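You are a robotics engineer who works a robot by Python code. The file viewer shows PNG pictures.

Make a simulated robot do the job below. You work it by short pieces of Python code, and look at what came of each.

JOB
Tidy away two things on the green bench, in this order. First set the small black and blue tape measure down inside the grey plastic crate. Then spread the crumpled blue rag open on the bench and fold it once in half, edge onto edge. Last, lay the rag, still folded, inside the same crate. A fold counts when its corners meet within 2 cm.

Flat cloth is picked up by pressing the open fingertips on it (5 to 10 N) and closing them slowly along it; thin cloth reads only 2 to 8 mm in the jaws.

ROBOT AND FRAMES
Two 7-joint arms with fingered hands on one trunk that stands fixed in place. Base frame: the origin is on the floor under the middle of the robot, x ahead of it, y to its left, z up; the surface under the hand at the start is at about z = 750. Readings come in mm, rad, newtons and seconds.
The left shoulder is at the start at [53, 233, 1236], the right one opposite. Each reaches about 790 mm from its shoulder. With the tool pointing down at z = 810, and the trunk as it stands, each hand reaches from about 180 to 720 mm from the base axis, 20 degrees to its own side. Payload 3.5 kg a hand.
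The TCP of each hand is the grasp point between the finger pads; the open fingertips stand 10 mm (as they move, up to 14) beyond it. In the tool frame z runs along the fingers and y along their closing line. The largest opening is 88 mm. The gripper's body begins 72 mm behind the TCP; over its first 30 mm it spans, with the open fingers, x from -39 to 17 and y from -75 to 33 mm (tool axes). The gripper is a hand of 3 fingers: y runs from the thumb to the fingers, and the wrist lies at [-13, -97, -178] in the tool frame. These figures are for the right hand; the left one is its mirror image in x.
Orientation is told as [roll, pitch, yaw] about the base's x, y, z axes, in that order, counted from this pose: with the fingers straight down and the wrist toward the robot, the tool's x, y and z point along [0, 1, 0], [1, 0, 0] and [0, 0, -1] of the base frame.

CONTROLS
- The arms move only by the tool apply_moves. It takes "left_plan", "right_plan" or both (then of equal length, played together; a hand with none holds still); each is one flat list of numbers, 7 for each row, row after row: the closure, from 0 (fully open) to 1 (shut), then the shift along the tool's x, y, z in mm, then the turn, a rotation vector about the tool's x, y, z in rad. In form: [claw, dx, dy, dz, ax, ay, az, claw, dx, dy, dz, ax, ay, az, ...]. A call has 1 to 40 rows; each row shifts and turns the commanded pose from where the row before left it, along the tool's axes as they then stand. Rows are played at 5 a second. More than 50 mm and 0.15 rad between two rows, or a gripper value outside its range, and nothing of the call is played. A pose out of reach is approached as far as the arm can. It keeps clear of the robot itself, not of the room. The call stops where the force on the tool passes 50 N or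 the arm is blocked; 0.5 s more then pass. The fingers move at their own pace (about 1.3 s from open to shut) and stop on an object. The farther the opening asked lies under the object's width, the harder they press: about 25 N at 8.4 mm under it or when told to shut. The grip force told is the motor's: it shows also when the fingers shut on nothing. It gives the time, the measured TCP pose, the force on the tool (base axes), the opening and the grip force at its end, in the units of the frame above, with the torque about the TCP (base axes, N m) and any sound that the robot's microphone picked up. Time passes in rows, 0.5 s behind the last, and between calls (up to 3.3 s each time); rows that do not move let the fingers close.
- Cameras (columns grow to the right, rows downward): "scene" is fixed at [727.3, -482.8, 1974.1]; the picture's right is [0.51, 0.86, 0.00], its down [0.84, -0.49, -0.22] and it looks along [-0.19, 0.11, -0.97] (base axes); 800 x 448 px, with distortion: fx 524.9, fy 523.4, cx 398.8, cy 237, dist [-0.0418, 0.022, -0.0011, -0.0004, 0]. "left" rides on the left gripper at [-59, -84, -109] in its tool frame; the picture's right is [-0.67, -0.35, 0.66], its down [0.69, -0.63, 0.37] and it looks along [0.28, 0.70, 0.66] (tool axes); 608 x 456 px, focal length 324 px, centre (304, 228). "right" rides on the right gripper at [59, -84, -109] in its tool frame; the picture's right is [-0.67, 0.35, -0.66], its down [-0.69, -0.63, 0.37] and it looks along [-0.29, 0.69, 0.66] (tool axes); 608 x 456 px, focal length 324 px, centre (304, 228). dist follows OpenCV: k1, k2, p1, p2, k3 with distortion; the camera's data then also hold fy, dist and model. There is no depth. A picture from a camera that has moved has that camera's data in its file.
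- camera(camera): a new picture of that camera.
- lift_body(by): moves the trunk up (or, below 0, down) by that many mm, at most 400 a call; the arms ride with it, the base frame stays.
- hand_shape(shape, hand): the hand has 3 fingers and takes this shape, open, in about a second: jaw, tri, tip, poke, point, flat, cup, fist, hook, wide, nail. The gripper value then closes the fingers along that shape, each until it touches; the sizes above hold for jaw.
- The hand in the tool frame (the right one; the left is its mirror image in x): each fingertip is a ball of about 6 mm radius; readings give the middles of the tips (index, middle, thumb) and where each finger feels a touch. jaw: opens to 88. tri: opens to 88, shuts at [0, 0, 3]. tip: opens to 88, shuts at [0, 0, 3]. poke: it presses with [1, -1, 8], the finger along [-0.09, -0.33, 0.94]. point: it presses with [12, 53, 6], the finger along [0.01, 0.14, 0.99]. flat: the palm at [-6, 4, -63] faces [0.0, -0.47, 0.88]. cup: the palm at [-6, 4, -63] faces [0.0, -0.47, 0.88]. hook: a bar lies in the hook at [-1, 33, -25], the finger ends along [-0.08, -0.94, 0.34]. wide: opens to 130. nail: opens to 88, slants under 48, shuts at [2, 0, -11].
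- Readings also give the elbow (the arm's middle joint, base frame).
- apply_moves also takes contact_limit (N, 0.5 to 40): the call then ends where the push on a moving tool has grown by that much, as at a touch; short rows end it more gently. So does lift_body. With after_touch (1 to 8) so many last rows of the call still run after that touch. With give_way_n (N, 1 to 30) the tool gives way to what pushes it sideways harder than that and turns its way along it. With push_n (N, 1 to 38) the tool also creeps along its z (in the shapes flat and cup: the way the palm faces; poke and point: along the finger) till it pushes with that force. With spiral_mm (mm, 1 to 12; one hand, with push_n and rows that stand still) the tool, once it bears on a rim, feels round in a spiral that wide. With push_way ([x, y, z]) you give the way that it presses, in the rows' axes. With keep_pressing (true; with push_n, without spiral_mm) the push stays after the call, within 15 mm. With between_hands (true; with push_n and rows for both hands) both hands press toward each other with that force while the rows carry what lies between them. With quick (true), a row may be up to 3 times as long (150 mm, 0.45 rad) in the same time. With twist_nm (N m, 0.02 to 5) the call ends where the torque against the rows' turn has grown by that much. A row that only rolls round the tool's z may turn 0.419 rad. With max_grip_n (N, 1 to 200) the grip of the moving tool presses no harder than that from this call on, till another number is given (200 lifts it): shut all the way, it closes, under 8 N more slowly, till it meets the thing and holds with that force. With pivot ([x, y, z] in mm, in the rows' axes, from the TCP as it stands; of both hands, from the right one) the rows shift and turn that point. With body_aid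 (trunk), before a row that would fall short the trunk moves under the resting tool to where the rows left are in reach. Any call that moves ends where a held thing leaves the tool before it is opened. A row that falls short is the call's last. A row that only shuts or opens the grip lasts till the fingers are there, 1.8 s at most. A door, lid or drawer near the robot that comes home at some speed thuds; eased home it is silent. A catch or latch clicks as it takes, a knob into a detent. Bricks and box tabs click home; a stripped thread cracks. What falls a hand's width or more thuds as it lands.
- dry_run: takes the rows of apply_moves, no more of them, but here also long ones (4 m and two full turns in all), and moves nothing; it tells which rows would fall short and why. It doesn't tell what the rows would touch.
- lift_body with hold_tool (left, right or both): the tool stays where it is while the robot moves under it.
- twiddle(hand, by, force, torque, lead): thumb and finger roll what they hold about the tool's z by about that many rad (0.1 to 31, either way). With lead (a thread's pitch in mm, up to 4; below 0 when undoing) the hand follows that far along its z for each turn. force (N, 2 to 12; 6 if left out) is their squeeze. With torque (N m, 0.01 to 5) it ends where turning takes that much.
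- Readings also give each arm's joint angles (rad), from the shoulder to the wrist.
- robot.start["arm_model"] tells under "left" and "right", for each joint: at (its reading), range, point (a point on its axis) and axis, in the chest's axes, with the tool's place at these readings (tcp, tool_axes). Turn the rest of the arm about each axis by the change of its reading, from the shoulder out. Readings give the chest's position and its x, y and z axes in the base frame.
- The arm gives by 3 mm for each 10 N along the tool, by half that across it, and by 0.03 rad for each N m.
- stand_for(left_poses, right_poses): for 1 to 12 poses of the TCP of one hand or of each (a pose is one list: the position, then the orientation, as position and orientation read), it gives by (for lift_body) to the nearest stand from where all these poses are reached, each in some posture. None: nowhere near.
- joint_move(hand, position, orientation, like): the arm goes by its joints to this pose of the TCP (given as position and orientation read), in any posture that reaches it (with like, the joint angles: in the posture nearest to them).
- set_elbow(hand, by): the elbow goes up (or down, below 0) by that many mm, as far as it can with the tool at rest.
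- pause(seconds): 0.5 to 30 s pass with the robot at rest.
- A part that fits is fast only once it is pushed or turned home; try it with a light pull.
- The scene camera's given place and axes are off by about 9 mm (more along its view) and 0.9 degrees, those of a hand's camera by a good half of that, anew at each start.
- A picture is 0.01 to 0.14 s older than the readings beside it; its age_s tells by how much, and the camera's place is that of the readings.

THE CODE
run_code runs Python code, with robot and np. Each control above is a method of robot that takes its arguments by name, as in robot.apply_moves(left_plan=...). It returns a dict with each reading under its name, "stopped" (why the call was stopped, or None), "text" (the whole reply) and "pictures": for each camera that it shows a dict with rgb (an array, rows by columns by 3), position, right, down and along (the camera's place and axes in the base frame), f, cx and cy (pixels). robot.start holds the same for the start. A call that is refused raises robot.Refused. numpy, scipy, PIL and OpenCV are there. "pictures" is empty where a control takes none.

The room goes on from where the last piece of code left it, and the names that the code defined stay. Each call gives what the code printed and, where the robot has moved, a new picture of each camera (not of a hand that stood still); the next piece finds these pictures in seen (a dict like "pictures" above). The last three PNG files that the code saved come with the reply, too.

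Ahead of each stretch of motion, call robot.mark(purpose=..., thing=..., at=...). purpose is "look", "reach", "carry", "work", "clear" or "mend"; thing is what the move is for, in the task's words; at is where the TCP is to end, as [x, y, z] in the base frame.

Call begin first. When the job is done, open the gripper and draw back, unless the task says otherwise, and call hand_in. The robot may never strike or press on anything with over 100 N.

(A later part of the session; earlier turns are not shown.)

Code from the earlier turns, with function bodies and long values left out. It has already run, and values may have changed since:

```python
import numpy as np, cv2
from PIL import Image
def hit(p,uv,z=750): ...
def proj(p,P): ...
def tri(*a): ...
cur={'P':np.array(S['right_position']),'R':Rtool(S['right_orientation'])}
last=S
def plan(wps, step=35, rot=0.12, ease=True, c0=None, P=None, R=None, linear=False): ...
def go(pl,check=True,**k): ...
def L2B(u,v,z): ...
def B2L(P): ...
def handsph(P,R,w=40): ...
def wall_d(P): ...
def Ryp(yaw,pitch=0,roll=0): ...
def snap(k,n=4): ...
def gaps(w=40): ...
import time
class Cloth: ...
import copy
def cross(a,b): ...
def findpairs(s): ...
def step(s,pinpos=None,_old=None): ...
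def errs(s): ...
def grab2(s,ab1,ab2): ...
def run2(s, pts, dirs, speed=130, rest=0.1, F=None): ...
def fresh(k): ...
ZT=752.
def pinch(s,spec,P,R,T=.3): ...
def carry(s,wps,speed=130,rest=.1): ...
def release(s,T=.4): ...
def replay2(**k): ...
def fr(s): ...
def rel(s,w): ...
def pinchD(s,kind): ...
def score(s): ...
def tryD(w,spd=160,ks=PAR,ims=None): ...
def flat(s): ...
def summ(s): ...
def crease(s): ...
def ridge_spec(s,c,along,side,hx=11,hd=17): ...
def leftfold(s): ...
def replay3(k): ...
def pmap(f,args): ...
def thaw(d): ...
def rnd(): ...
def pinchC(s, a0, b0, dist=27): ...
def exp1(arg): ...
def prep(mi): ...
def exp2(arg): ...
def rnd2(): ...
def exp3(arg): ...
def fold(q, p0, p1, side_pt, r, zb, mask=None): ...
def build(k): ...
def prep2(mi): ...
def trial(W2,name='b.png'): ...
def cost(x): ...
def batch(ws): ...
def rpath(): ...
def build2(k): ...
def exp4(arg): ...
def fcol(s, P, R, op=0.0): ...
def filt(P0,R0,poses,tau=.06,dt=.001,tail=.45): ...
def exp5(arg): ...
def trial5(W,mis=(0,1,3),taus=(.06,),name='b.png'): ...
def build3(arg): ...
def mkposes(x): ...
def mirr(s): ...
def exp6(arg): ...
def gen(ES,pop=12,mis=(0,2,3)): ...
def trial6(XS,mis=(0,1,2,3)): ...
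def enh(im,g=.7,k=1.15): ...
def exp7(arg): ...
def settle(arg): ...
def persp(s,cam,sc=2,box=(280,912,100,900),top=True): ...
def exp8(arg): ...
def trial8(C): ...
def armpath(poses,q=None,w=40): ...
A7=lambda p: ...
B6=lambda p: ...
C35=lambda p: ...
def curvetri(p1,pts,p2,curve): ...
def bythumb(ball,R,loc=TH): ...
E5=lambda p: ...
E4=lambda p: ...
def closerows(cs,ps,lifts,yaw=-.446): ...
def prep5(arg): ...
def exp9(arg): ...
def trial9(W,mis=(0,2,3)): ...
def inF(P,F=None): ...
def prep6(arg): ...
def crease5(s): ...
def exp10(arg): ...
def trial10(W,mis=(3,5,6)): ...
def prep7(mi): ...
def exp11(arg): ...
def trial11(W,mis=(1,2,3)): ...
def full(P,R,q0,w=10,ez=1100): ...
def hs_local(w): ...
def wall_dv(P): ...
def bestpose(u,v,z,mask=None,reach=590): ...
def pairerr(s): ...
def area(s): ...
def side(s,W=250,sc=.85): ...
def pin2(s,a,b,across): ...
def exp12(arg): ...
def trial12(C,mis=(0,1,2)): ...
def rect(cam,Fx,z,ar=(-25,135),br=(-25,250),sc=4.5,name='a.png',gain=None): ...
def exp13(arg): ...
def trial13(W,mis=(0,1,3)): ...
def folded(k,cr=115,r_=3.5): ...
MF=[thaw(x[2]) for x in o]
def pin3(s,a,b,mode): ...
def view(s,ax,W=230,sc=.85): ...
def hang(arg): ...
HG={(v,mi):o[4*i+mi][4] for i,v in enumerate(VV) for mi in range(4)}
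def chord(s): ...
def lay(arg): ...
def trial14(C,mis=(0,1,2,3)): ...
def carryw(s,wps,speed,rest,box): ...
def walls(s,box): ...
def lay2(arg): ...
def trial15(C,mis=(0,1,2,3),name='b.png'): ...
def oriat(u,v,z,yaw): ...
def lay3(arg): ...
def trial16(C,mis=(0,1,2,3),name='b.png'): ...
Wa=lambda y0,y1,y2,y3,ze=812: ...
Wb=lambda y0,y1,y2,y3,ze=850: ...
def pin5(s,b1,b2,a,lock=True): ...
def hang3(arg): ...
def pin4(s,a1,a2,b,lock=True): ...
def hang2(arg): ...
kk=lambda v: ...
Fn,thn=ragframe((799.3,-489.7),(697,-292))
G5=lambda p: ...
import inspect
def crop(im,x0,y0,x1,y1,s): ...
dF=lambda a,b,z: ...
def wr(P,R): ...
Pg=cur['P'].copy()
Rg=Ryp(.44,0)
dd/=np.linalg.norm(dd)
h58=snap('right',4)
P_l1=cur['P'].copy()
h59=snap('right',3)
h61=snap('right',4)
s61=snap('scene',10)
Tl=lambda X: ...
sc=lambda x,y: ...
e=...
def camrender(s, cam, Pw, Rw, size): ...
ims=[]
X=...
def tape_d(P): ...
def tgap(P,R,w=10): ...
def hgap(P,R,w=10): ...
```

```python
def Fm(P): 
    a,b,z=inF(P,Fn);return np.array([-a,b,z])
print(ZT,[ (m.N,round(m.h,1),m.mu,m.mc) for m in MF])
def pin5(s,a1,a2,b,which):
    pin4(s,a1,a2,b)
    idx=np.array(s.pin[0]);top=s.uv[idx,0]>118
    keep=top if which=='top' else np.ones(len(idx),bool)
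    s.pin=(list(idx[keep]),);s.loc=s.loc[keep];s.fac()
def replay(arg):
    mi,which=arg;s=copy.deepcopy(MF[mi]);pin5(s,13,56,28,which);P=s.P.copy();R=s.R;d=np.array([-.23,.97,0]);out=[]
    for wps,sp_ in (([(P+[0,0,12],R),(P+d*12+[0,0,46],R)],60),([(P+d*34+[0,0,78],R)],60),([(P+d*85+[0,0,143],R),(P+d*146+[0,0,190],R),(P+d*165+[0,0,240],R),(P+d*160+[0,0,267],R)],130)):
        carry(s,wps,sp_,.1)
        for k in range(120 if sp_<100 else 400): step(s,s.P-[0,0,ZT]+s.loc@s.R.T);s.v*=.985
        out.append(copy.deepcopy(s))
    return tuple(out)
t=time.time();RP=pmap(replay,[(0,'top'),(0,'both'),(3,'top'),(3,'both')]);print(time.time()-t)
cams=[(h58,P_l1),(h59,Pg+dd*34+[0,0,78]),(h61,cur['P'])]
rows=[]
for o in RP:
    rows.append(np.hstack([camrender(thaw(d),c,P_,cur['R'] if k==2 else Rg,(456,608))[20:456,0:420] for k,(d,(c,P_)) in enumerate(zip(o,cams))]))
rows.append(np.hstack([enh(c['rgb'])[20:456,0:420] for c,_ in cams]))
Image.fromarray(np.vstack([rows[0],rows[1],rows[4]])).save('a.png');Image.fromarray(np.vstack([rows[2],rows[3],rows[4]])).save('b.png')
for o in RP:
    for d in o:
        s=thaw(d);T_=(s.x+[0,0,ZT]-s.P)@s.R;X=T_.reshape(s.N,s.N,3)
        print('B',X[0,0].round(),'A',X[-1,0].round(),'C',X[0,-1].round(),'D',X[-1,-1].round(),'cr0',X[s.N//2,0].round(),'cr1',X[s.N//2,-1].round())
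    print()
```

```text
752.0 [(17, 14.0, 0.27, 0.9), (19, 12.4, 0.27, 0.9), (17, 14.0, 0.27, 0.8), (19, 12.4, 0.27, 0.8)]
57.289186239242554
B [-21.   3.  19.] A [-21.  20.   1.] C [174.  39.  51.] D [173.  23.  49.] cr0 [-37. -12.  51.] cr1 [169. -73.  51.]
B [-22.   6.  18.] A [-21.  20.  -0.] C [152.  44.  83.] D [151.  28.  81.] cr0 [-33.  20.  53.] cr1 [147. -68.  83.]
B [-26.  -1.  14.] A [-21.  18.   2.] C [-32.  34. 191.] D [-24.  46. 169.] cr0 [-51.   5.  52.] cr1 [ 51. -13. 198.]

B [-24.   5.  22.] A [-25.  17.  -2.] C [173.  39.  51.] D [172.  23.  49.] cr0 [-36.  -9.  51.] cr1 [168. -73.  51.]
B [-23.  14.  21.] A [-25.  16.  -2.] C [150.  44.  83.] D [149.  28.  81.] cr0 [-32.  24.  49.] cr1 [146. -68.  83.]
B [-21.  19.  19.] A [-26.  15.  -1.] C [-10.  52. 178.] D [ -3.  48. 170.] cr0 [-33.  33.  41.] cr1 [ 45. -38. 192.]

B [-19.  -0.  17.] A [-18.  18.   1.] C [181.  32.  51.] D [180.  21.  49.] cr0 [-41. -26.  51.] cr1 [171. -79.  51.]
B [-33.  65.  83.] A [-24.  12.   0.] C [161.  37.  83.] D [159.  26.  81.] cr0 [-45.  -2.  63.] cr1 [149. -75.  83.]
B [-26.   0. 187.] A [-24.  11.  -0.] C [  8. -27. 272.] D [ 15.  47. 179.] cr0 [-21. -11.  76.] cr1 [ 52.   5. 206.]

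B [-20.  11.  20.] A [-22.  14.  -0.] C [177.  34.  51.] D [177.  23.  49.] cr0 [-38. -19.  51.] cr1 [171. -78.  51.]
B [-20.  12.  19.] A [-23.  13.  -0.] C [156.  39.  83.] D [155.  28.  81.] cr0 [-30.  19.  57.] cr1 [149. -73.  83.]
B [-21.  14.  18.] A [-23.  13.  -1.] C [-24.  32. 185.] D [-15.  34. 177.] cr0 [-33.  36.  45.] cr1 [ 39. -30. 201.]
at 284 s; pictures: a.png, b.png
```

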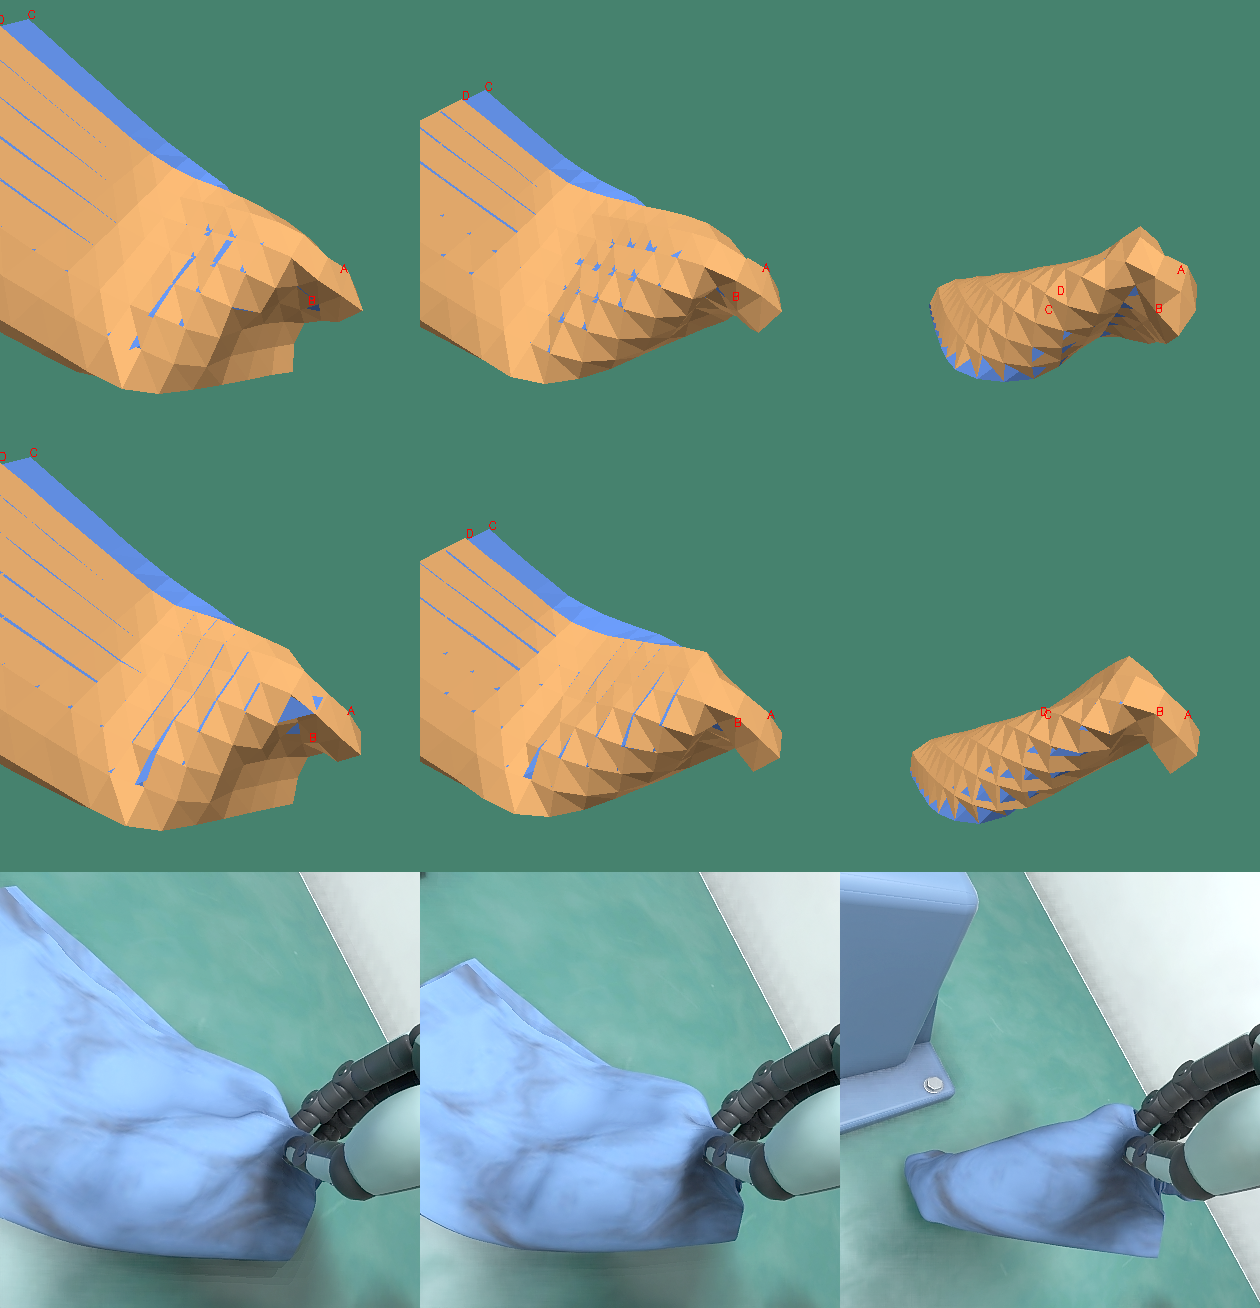

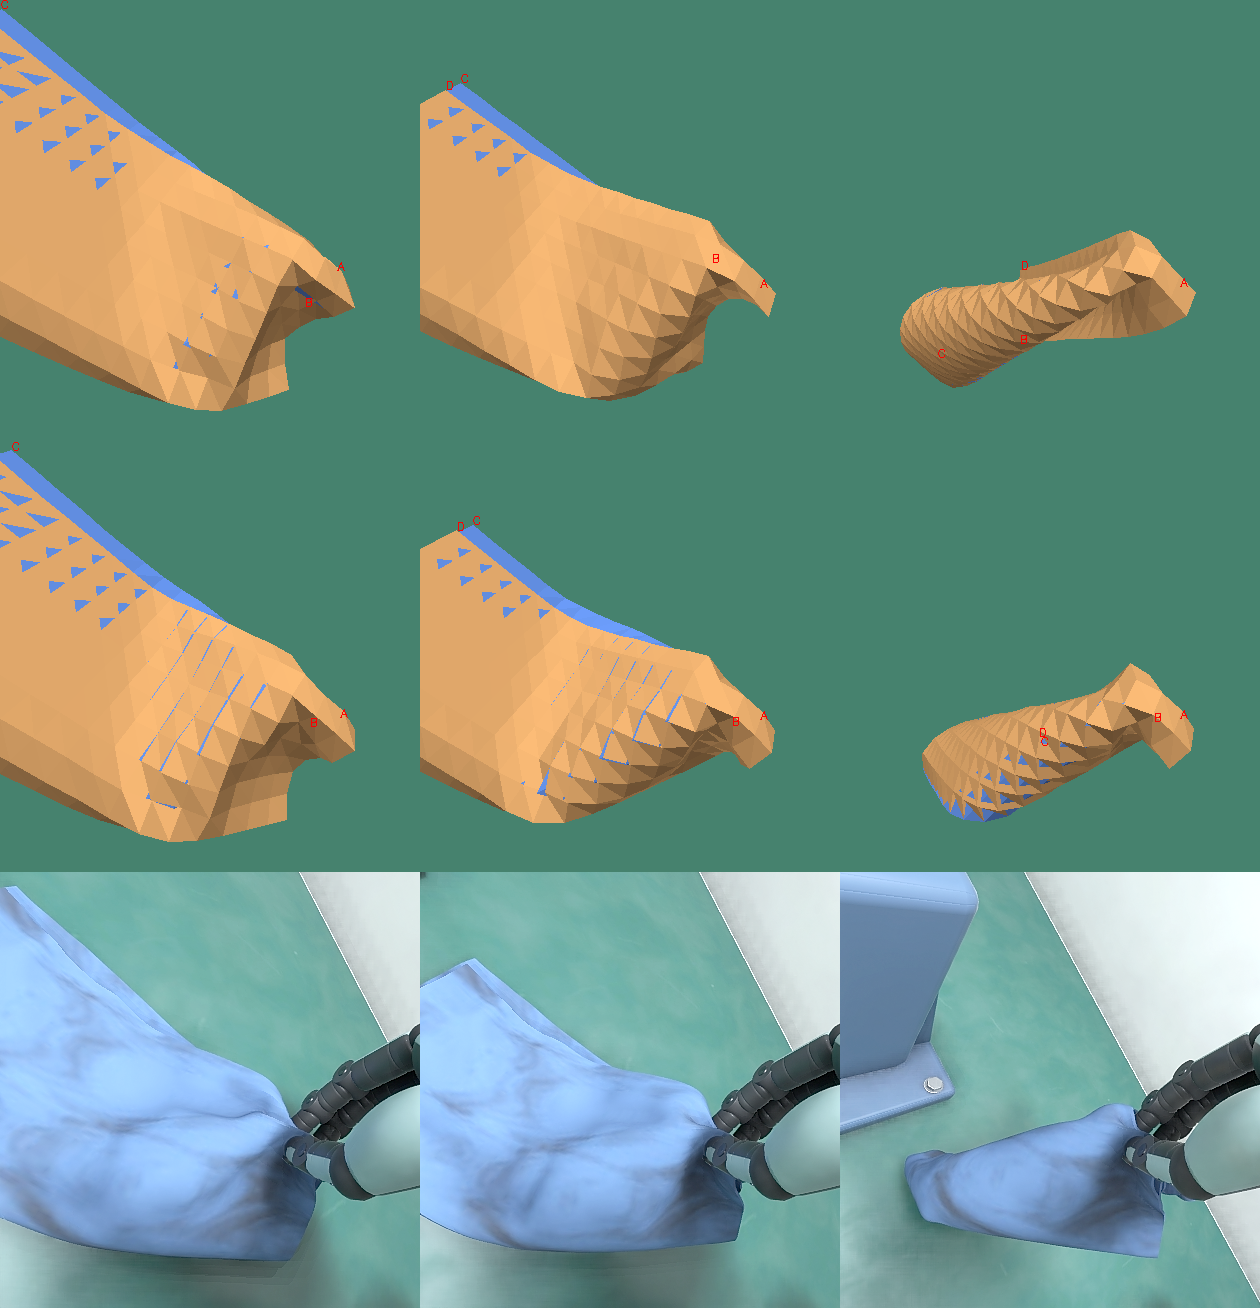

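```python
P_h=cur['P'].copy();R_h=cur['R'].copy()
K1=np.array([640.,-500,1145]);RK1=Ryp(-.25,-.55)
pl=plan([((650,-410,1090),Ryp(.15,-.25),1),(K1,RK1,1)],step=24,rot=.09)
print(len(pl)//7,gaps(),[round(wr(*p)) for p in plan.poses]);ap,q_=armpath(plan.poses);print([x[:3] for x in ap],ap[-1],q_)
robot.mark(purpose='carry',thing='blue rag',at=[float(x) for x in L2B(55,85,805)])
r=go(pl)
print(last['right_joint angles'])
```

```text
11 [81, 88, 94, 102, 108, 114, 120, 126, 133, 141, 145] [524, 525, 525, 525, 524, 522, 520, 518, 516, 513, 511]
[(np.float64(0.0), 135, 200), (np.float64(0.0), 142, 201), (np.float64(0.0), 149, 202), (np.float64(0.0), 157, 203), (np.float64(0.0), 163, 204), (np.float64(0.0), 167, 205), (np.float64(0.0), 172, 206), (np.float64(0.0), 177, 207), (np.float64(0.0), 182, 207), (np.float64(0.0), 186, 208), (np.float64(0.0), 189, 209)] (np.float64(0.0), 189, 209, [308, -486, 1007]) [ 2.2  1.6 -0.7  1.3  1.7 -1.7  0.8]
t 286.2 stopped None P [639.0, -500.8, 1148.2] o [-0.004, -0.56, -0.252] F [1.0, 0.3, 0.6] w 5.7 g 14.1 elbow [303.5, -483.7, 1011.8]
   right joints allow a turn about the tool's z of: [1.745, -1.047]
[2.217, 1.637, -0.667, 1.293, 1.658, -1.719, 0.827]
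at 287 s; pictures: scene, right
```

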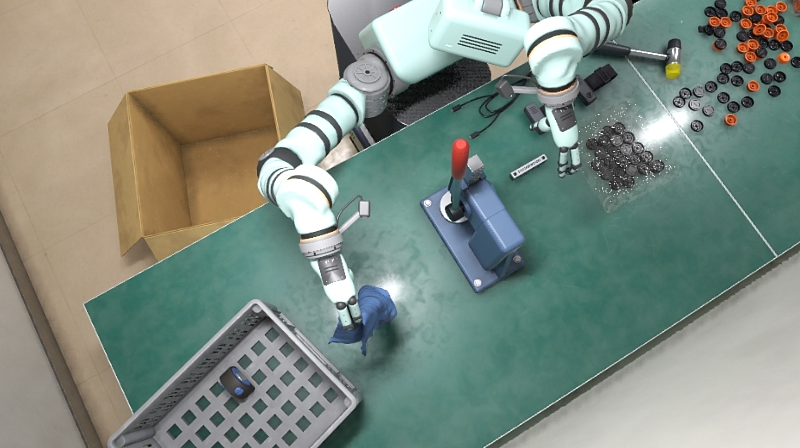

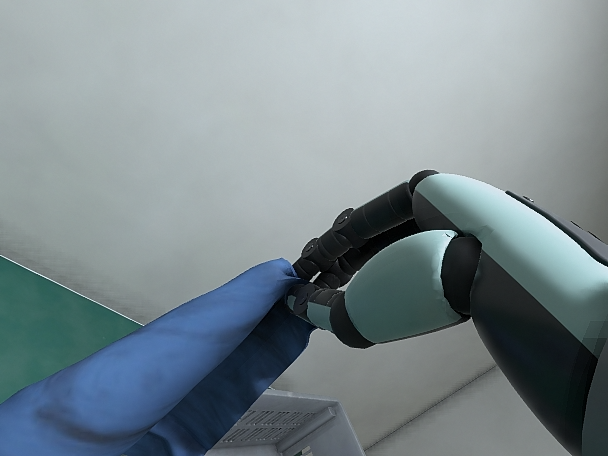

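```python
h62=snap('right',4);s62=snap('scene',10)
Image.fromarray(enh(h62['rgb'])).resize((1216,912),Image.BICUBIC).save('b.png')
u_=proj(s62,cur['P'])[0];x0,y0=int(u_[0])-40,int(u_[1])-40;print(x0,y0)
c_=np.array(Image.fromarray(s62['rgb'][y0:y0+80,x0:x0+80]).resize((1120,1120),Image.BICUBIC)).astype(float)
Image.fromarray(np.clip((c_/255)**.75*255*1.3,0,255).astype('u1')).save('a.png')
print((proj(s62,[cur['P']-[0,0,k] for k in (0,100,200,280)])-[x0-.5,y0-.5])*14)
print(proj(h62,[cur['P']-[0,0,k] for k in (0,50,100,150,200,250,280)])*2)
```

```text
313 275
[[573.3 568.6]
 [632.3 632.5]
 [680.  684.2]
 [712.1 718.9]]
[[ 599.9  586.7]
 [ 447.3  710.1]
 [ 311.9  819.5]
 [ 191.   917.3]
 [  82.3 1005.1]
 [ -15.8 1084.5]
 [ -70.3 1128.6]]
at 292 s; pictures: b.png, a.png
```

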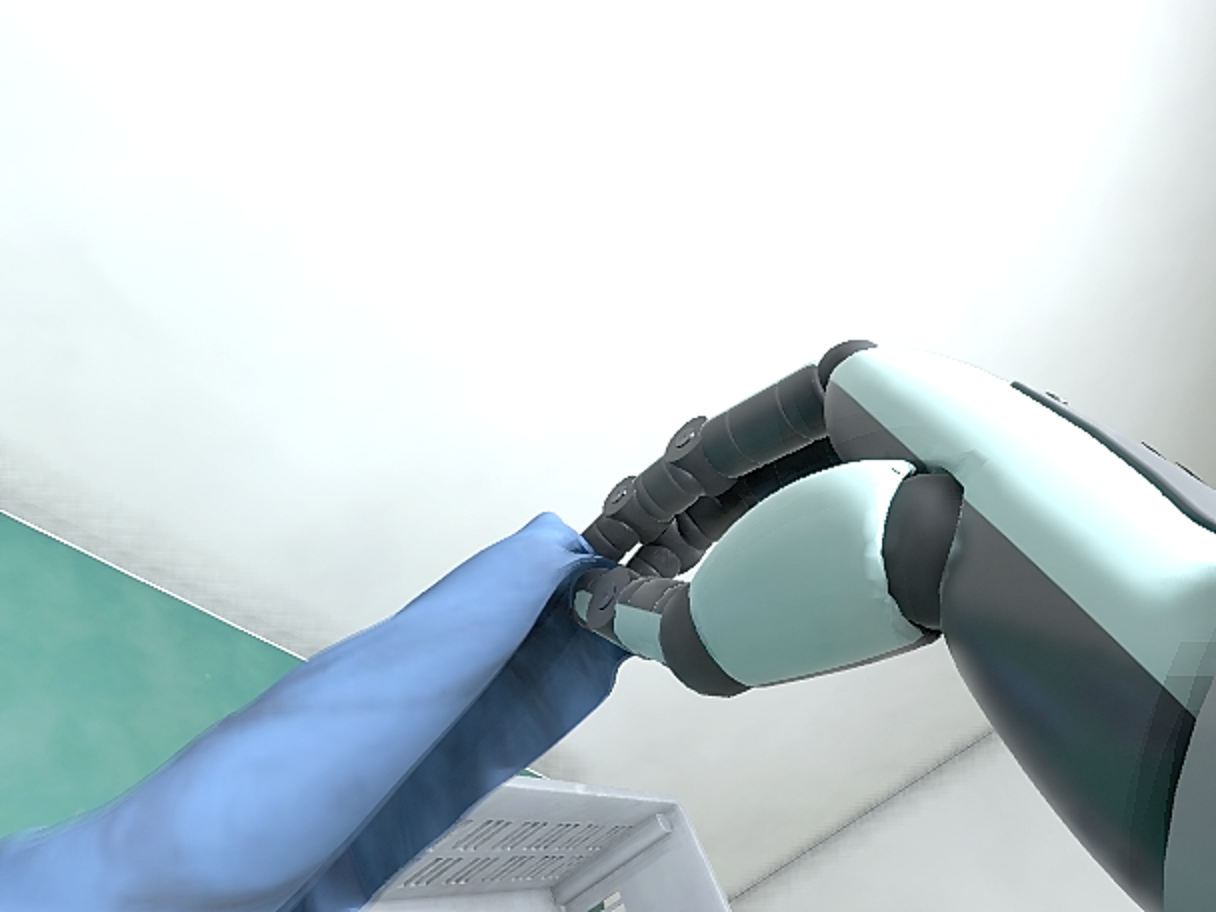

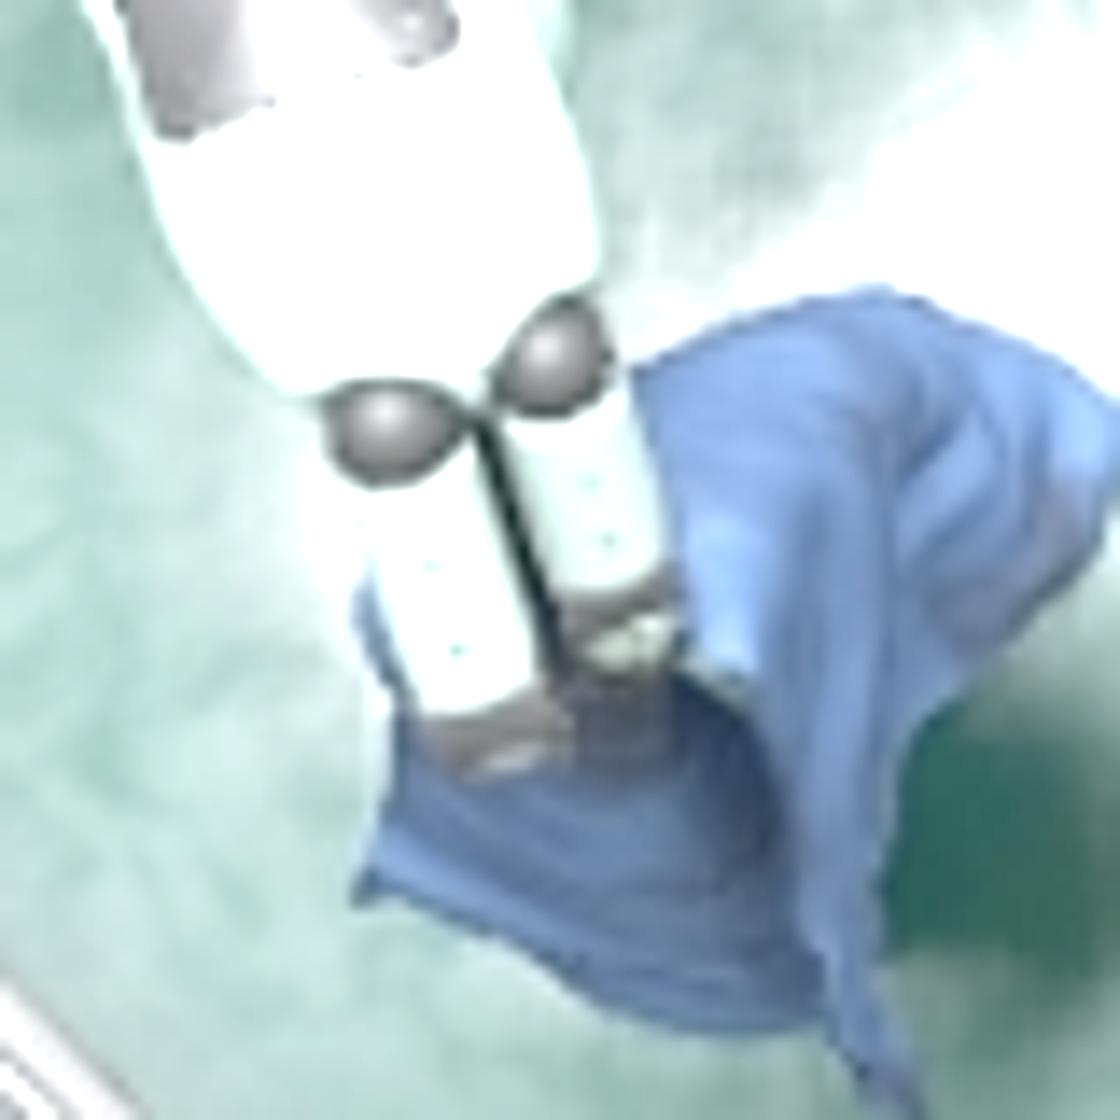

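```python
x0,y0=315,270
c_=np.array(Image.fromarray(s62['rgb'][y0:y0+100,x0:x0+100]).resize((1100,1100),Image.BICUBIC)).astype(float)
Image.fromarray(np.clip((c_/255)**.75*255*1.3,0,255).astype('u1')).save('a.png')
sc2=lambda x,y:(313+x/14-.5,275+y/14-.5)
Rz=Ryp(-.25,0);Tl=lambda X:np.round(Rz.T@(X-cur['P']),0).astype(int).tolist()
for nm,p in (('B?',sc2(355,895)),('e1',sc2(355,610)),('mid',sc2(700,1030)),('D?',(378,355)),('cr',(396,310)),('L',sc2(880,290))):
    print(nm,[(Tl(hit(s62,p,cur['P'][2]-k)),(proj(h62,hit(s62,p,cur['P'][2]-k))[0]*2).round().astype(int).tolist()) for k in (0,30,60,100,150,200,260)])
print(last['right_fingertips'],last['text'])
print(seen['scene']['rgb'].shape)
c_=np.array(Image.fromarray(r['pictures']['scene']['rgb'][y0:y0+100,x0:x0+100]).resize((1100,1100),Image.BICUBIC)).astype(float)
Image.fromarray(np.clip((c_/255)**.75*255*1.3,0,255).astype('u1')).save('b.png')
```

```text
B? [([-33, 28, 0], [673, 607]), ([-36, 26, 30], [601, 678]), ([-38, 24, 60], [533, 745]), ([-42, 22, 100], [446, 830]), ([-46, 19, 150], [346, 929]), ([-51, 15, 200], [252, 1021]), ([-56, 12, 260], [149, 1123])]
e1 [([-25, -2, 0], [670, 658]), ([-27, -5, 30], [584, 744]), ([-30, -8, 60], [501, 826]), ([-33, -12, 100], [396, 930]), ([-37, -17, 150], [273, 1052]), ([-41, -23, 200], [158, 1166]), ([-45, -29, 260], [30, 1293])]
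mid [([0, 53, 0], [593, 495]), ([-2, 52, 30], [525, 559]), ([-3, 51, 60], [461, 621]), ([-5, 50, 100], [380, 698]), ([-8, 48, 150], [286, 788]), ([-10, 46, 200], [199, 871]), ([-13, 44, 260], [103, 963])]
D? [([20, 70, 0], [549, 432]), ([19, 70, 30], [484, 493]), ([19, 69, 60], [423, 550]), ([18, 69, 100], [346, 623]), ([16, 68, 150], [256, 707]), ([15, 67, 200], [173, 785]), ([13, 67, 260], [81, 871])]
cr [([66, 11, 0], [392, 365]), ([67, 8, 30], [293, 455]), ([68, 6, 60], [198, 541]), ([69, 3, 100], [77, 651]), ([71, -2, 150], [-65, 780]), ([72, -6, 200], [-198, 901]), ([74, -11, 260], [-347, 1037])]
L [([42, -21, 0], [451, 502]), ([42, -24, 30], [333, 612]), ([42, -28, 60], [220, 718]), ([42, -33, 100], [75, 854]), ([42, -39, 150], [-97, 1015]), ([42, -45, 200], [-259, 1166]), ([42, -53, 260], [-442, 1338])]
[[5.5, 8.5, 3.4], [-9.5, 8.6, 2.4], [1.3, -3.7, 1.1]] time: 286.2
left_position: [556.6, -55.4, 1108.3]
left_orientation: [0.003, 0.002, -0.001]
left_ft_force: [0.1, 0.0, -0.1]
left_moment: [0.01, 0.01, -0.01]
left_width: 87.6
left_grasp_force: 0.2
left_shape: jaw
left_fingertips: [[-4.3, 49.4, 2.2], [9.1, 50.4, 3.4], [0.3, -49.9, 0.6]]
left_joint angles: [2.85, 0.546, -1.223, 1.031, 2.443, -2.365, 1.974]
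left_elbow: [379.7, 187.6, 1132.9]
right_position: [639.0, -500.8, 1148.2]
right_orientation: [-0.004, -0.56, -0.252]
right_ft_force: [1.0, 0.3, 0.6]
right_moment: [-0.01, 0.01, 0.03]
right_width: 5.7
right_grasp_force: 14.1
right_shape: wide
right_fingertips: [[5.5, 8.5, 3.4], [-9.5, 8.6, 2.4], [1.3, -3.7, 1.1]]
right_joint angles: [2.217, 1.637, -0.667, 1.293, 1.658, -1.719, 0.827]
right_elbow: [303.5, -483.7, 1011.8]
right joints allow a turn about the tool's z of: [1.745, -1.047]
trunk travel left (down, up): [-14.0, 441.0]
chest position: [120.9, -1.8, 903.8]
chest axes: [[0.8737, 0.0009, -0.4864], [0.0, 1.0, 0.0018], [0.4864, -0.0016, 0.8737]]
(448, 800, 3)
Traceback (most recent call last):
  File "code176", line 10, in <module>
    c_=np.array(Image.fromarray(r['pictures']['scene']['rgb'][y0:y0+100,x0:x0+100]).resize((1100,1100),Image.BICUBIC)).astype(float)
                                ~~~~~~~~~~~~~^^^^^^^^^
KeyError: 'scene'
at 292 s; pictures: a.png
```

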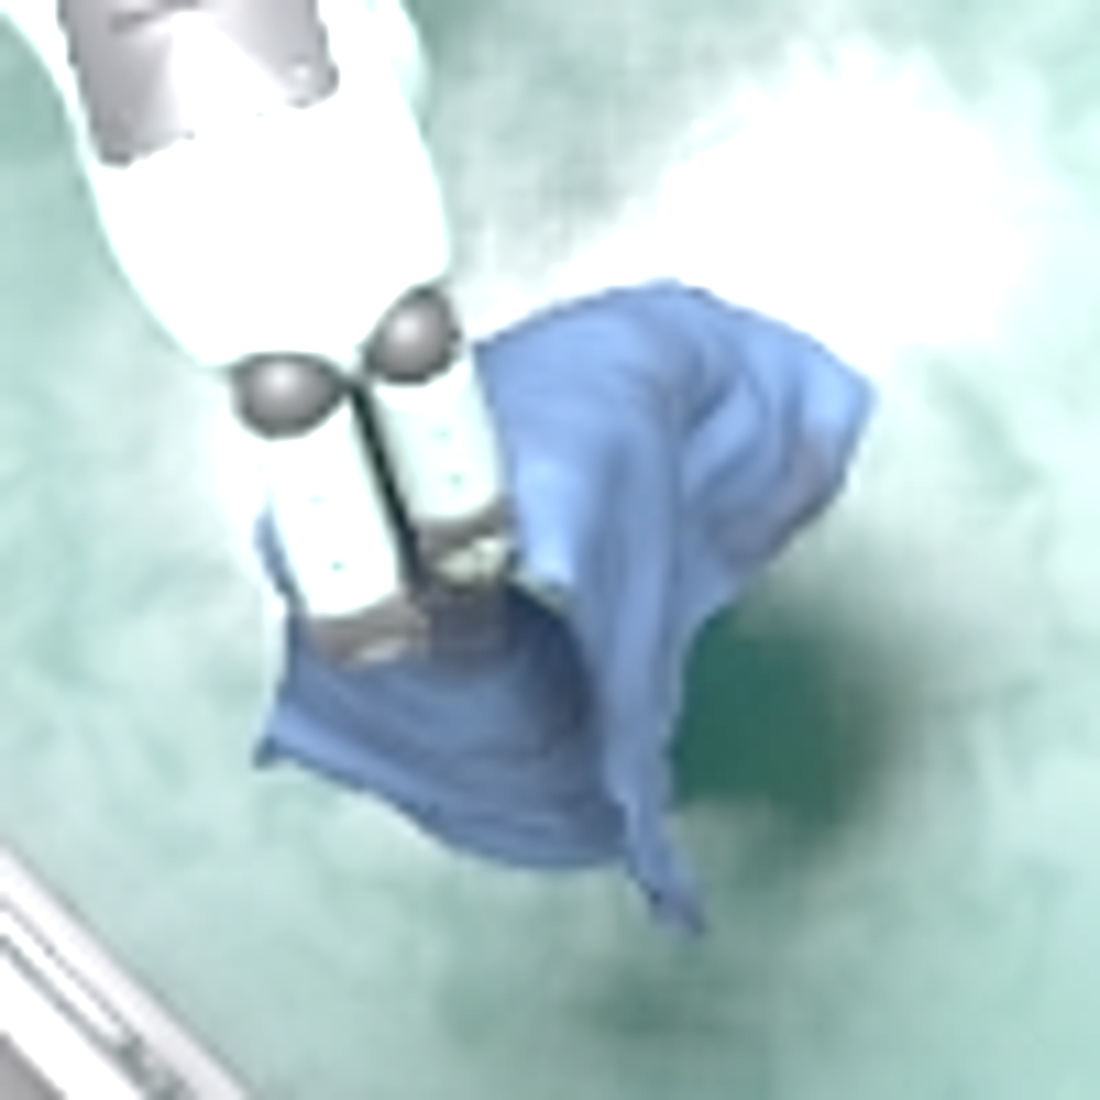

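```python
h63=snap('right',10)
c_=np.array(Image.fromarray(h63['rgb'][250:456,110:350]).resize((1320,1133),Image.BICUBIC)).astype(float)
Image.fromarray(np.clip((c_/255)**.8*255*2.6,0,255).astype('u1')).save('a.png')
```

```text
at 292 s; pictures: a.png
```

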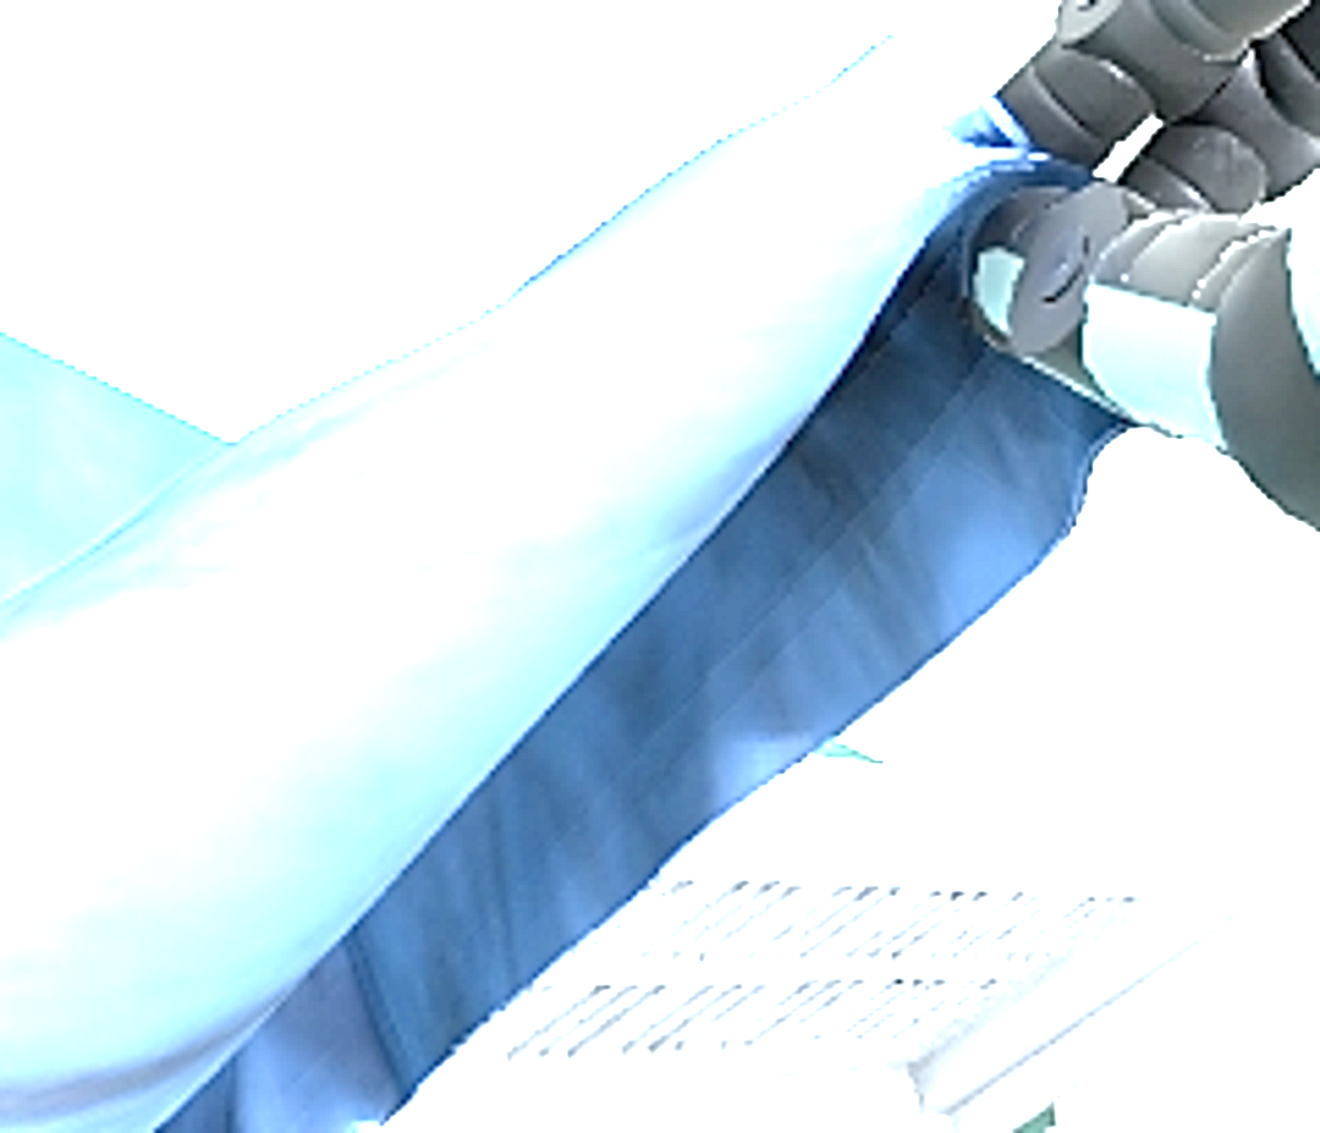

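```python
import linecache,re
tot=0
for i in range(1,180):
    L=linecache.getlines('code%d'%i)
    if not L: continue
    src=''.join(L);mv=bool(re.search(r'(?<![\w])go\(|apply_moves\(|lift_body\(|joint_move\(|set_elbow\(|hand_shape\(',src))
    mk=re.findall(r"purpose='(\w+)'",src);df=re.findall(r'^def (\w+)',src,re.M)
    print(i,len(src),'MOVE' if mv and mk else '',mk if mk else '',df if df else '',end=' | ')
```

```text
1 510   ['up'] | 2 3078   ['Kd', 'Rc', 'ray', 'hit', 'proj', 'tri', 'ortho'] | 3 1351   ['Rtool', 'tips', 'crop'] | 4 3047   ['fix', 'calib', 'fk'] | 5 862   ['row', 'edge'] | 6 643   ['dq', 'near'] | 7 372    | 8 2324 MOVE ['reach'] ['upd', 'show', 'asR', 'plan', 'still', 'go'] | 9 212 MOVE ['reach']  | 10 983    | 11 1609   ['L2B', 'B2L', 'chest', 'armpts', 'handsph'] | 12 978   ['wall_d', 'clear'] | 13 570   ['bound'] | 14 323 MOVE ['reach'] ['Ryp'] | 15 345    | 16 886   ['onplane'] | 17 689 MOVE ['mend']  | 18 558    | 19 121    | 20 268 MOVE ['carry']  | 21 410 MOVE ['carry']  | 22 87    | 23 1839   ['poly', 'box', 'fkb', 'armclear', 'ik'] | 24 1015   ['ikj1'] | 25 636   ['selfmotion'] | 26 765    | 27 332 MOVE ['carry']  | 28 302    | 29 910    | 30 254    | 31 198    | 32 658 MOVE ['clear', 'reach']  | 33 674   ['snap', 'zoom'] | 34 259 MOVE ['reach']  | 35 263 MOVE ['work']  | 36 182    | 37 612 MOVE ['reach']  | 38 511   ['fingers_at'] | 39 382 MOVE ['work'] ['look'] | 40 128    | 41 901 MOVE ['reach'] ['seg_d', 'box_d', 'press_d', 'gaps'] | 42 553    | 43 329 MOVE ['reach']  | 44 244 MOVE ['work']  | 45 350 MOVE ['clear']  | 46 525 MOVE ['reach', 'work']  | 47 366 MOVE ['reach']  | 48 327 MOVE ['work']  | 49 263 MOVE ['work']  | 50 186    | 51 185    | 52 576 MOVE ['mend'] ['ragframe'] | 53 335   ['rpy'] | 54 2108    | 55 6510   ['cross',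 'dot', 'findpairs', 'step', 'step_', 'node', 'grab', 'drop', 'run', 'corners', 'render', 'step', 'place', 'replay'] | 56 618    | 57 1470   ['frame', 'inframe', 'errs', 'goto'] | 58 2685   ['grab2', 'run2', 'fresh'] | 59 2318   ['pinch', 'carry', 'release', 'replay2'] | 60 828   ['fr', 'rel'] | 61 2061   ['pinchD', 'score', 'tryD'] | 62 988   ['flat', 'summ'] | 63 745   ['crease'] | 64 782    | 65 363 MOVE ['work']  | 66 2643   ['ridge_spec', 'leftfold', 'replay3', 'pmap', 'thaw', 'rnd'] | 67 1468   ['pinchC', 'exp1'] | 68 948   ['prep', 'exp2'] | 69 509   ['rnd2'] | 70 299    | 71 1101   ['exp3'] | 72 443 MOVE ['mend']  | 73 391 MOVE ['reach']  | 74 2211   ['fold', 'build', 'prep2', 'exp4', 'trial'] | 75 788   ['rpath', 'cost', 'batch'] | 76 529   ['rpath'] | 77 531 MOVE ['work']  | 78 220 MOVE ['work']  | 79 125    | 80 599 MOVE ['mend']  | 81 298 MOVE ['work']  | 82 244    | 83 1224   ['build2', 'exp4'] | 84 278    | 85 547    | 86 435    | 87 451    | 88 2502   ['fcol', 'filt', 'exp5', 'trial5'] | 89 452    | 90 1726   ['build3', 'persp'] | 91 1717   ['build3', 'persp'] | 92 491    | 93 1900   ['mkposes', 'mirr', 'exp6', 'gen'] | 94 169    | 95 196    | 96 551   ['trial6'] | 97 585 MOVE ['work']  | 98 396   ['enh'] | 99 1082   ['exp7'] | 100 1115   ['settle', 'persp'] | 101 1183   ['exp8', 'trial8'] | 102 317    | 103 663   ['armpath'] | 104 478 MOVE ['mend']  | 105 341    | 106 1382   ['curvetri'] | 107 653 MOVE ['reach'] ['bythumb'] | 108 340    | 109 467    | 110 543   ['closerows'] | 111 384    | 112 975   ['prep5'] | 113 1058   ['exp9', 'trial9'] | 114 414    | 115 406 MOVE ['work']  | 116 347    | 117 655   ['inF'] | 118 374 MOVE ['work']  | 119 1598   ['prep6'] | 120 1349   ['crease5', 'exp10', 'trial10'] | 121 380 MOVE ['mend']  | 122 421 MOVE ['work']  | 123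 847 MOVE ['clear', 'reach']  | 124 627    | 125 1464   ['prep7', 'exp11', 'trial11'] | 126 647 MOVE ['reach']  | 127 323    | 128 515    | 129 445 MOVE ['work']  | 130 418 MOVE ['work']  | 131 880   ['full'] | 132 1414   ['hs_local', 'wall_dv', 'bestpose'] | 133 2741   ['folded', 'pairerr', 'area', 'side', 'pin2', 'exp12', 'trial12'] | 134 571    | 135 1214   ['rect'] | 136 1573   ['exp13', 'trial13'] | 137 2431   ['folded', 'pin3', 'view', 'hang'] | 138 1181   ['chord', 'lay', 'trial14'] | 139 2422   ['carryw', 'walls', 'lay2', 'trial15'] | 140 767    | 141 2183   ['oriat', 'lay3', 'trial16'] | 142 1876   ['pin4', 'hang2'] | 143 2024   ['pin5', 'hang3'] | 144 1962   ['pin4', 'hang2'] | 145 742 MOVE ['clear']  | 146 804 MOVE ['clear']  | 147 599    | 148 539 MOVE ['work']  | 149 517    | 150 594 MOVE ['clear']  | 151 471    | 152 488 MOVE ['work']  | 153 275    | 154 246    | 155 391 MOVE ['work']  | 156 434   ['crop'] | 157 521 MOVE ['work']  | 158 629 MOVE ['work']  | 159 277    | 160 318 MOVE ['reach']  | 161 452    | 162 842   ['wr'] | 163 450 MOVE ['reach']  | 164 427 MOVE ['reach']  | 165 480 MOVE ['carry']  | 166 318    | 167 380 MOVE ['carry']  | 168 574 MOVE ['carry']  | 169 635    | 170 1041    | 171 1451   ['camrender'] | 172 898   ['tape_d', 'tgap', 'hgap'] | 173 1597   ['Fm', 'pin5', 'replay'] | 174 411 MOVE ['carry']  | 175 536    | 176 896    | 177 207    | 178 407    |
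at 292 s; pictures: none, as the robot has not moved
```

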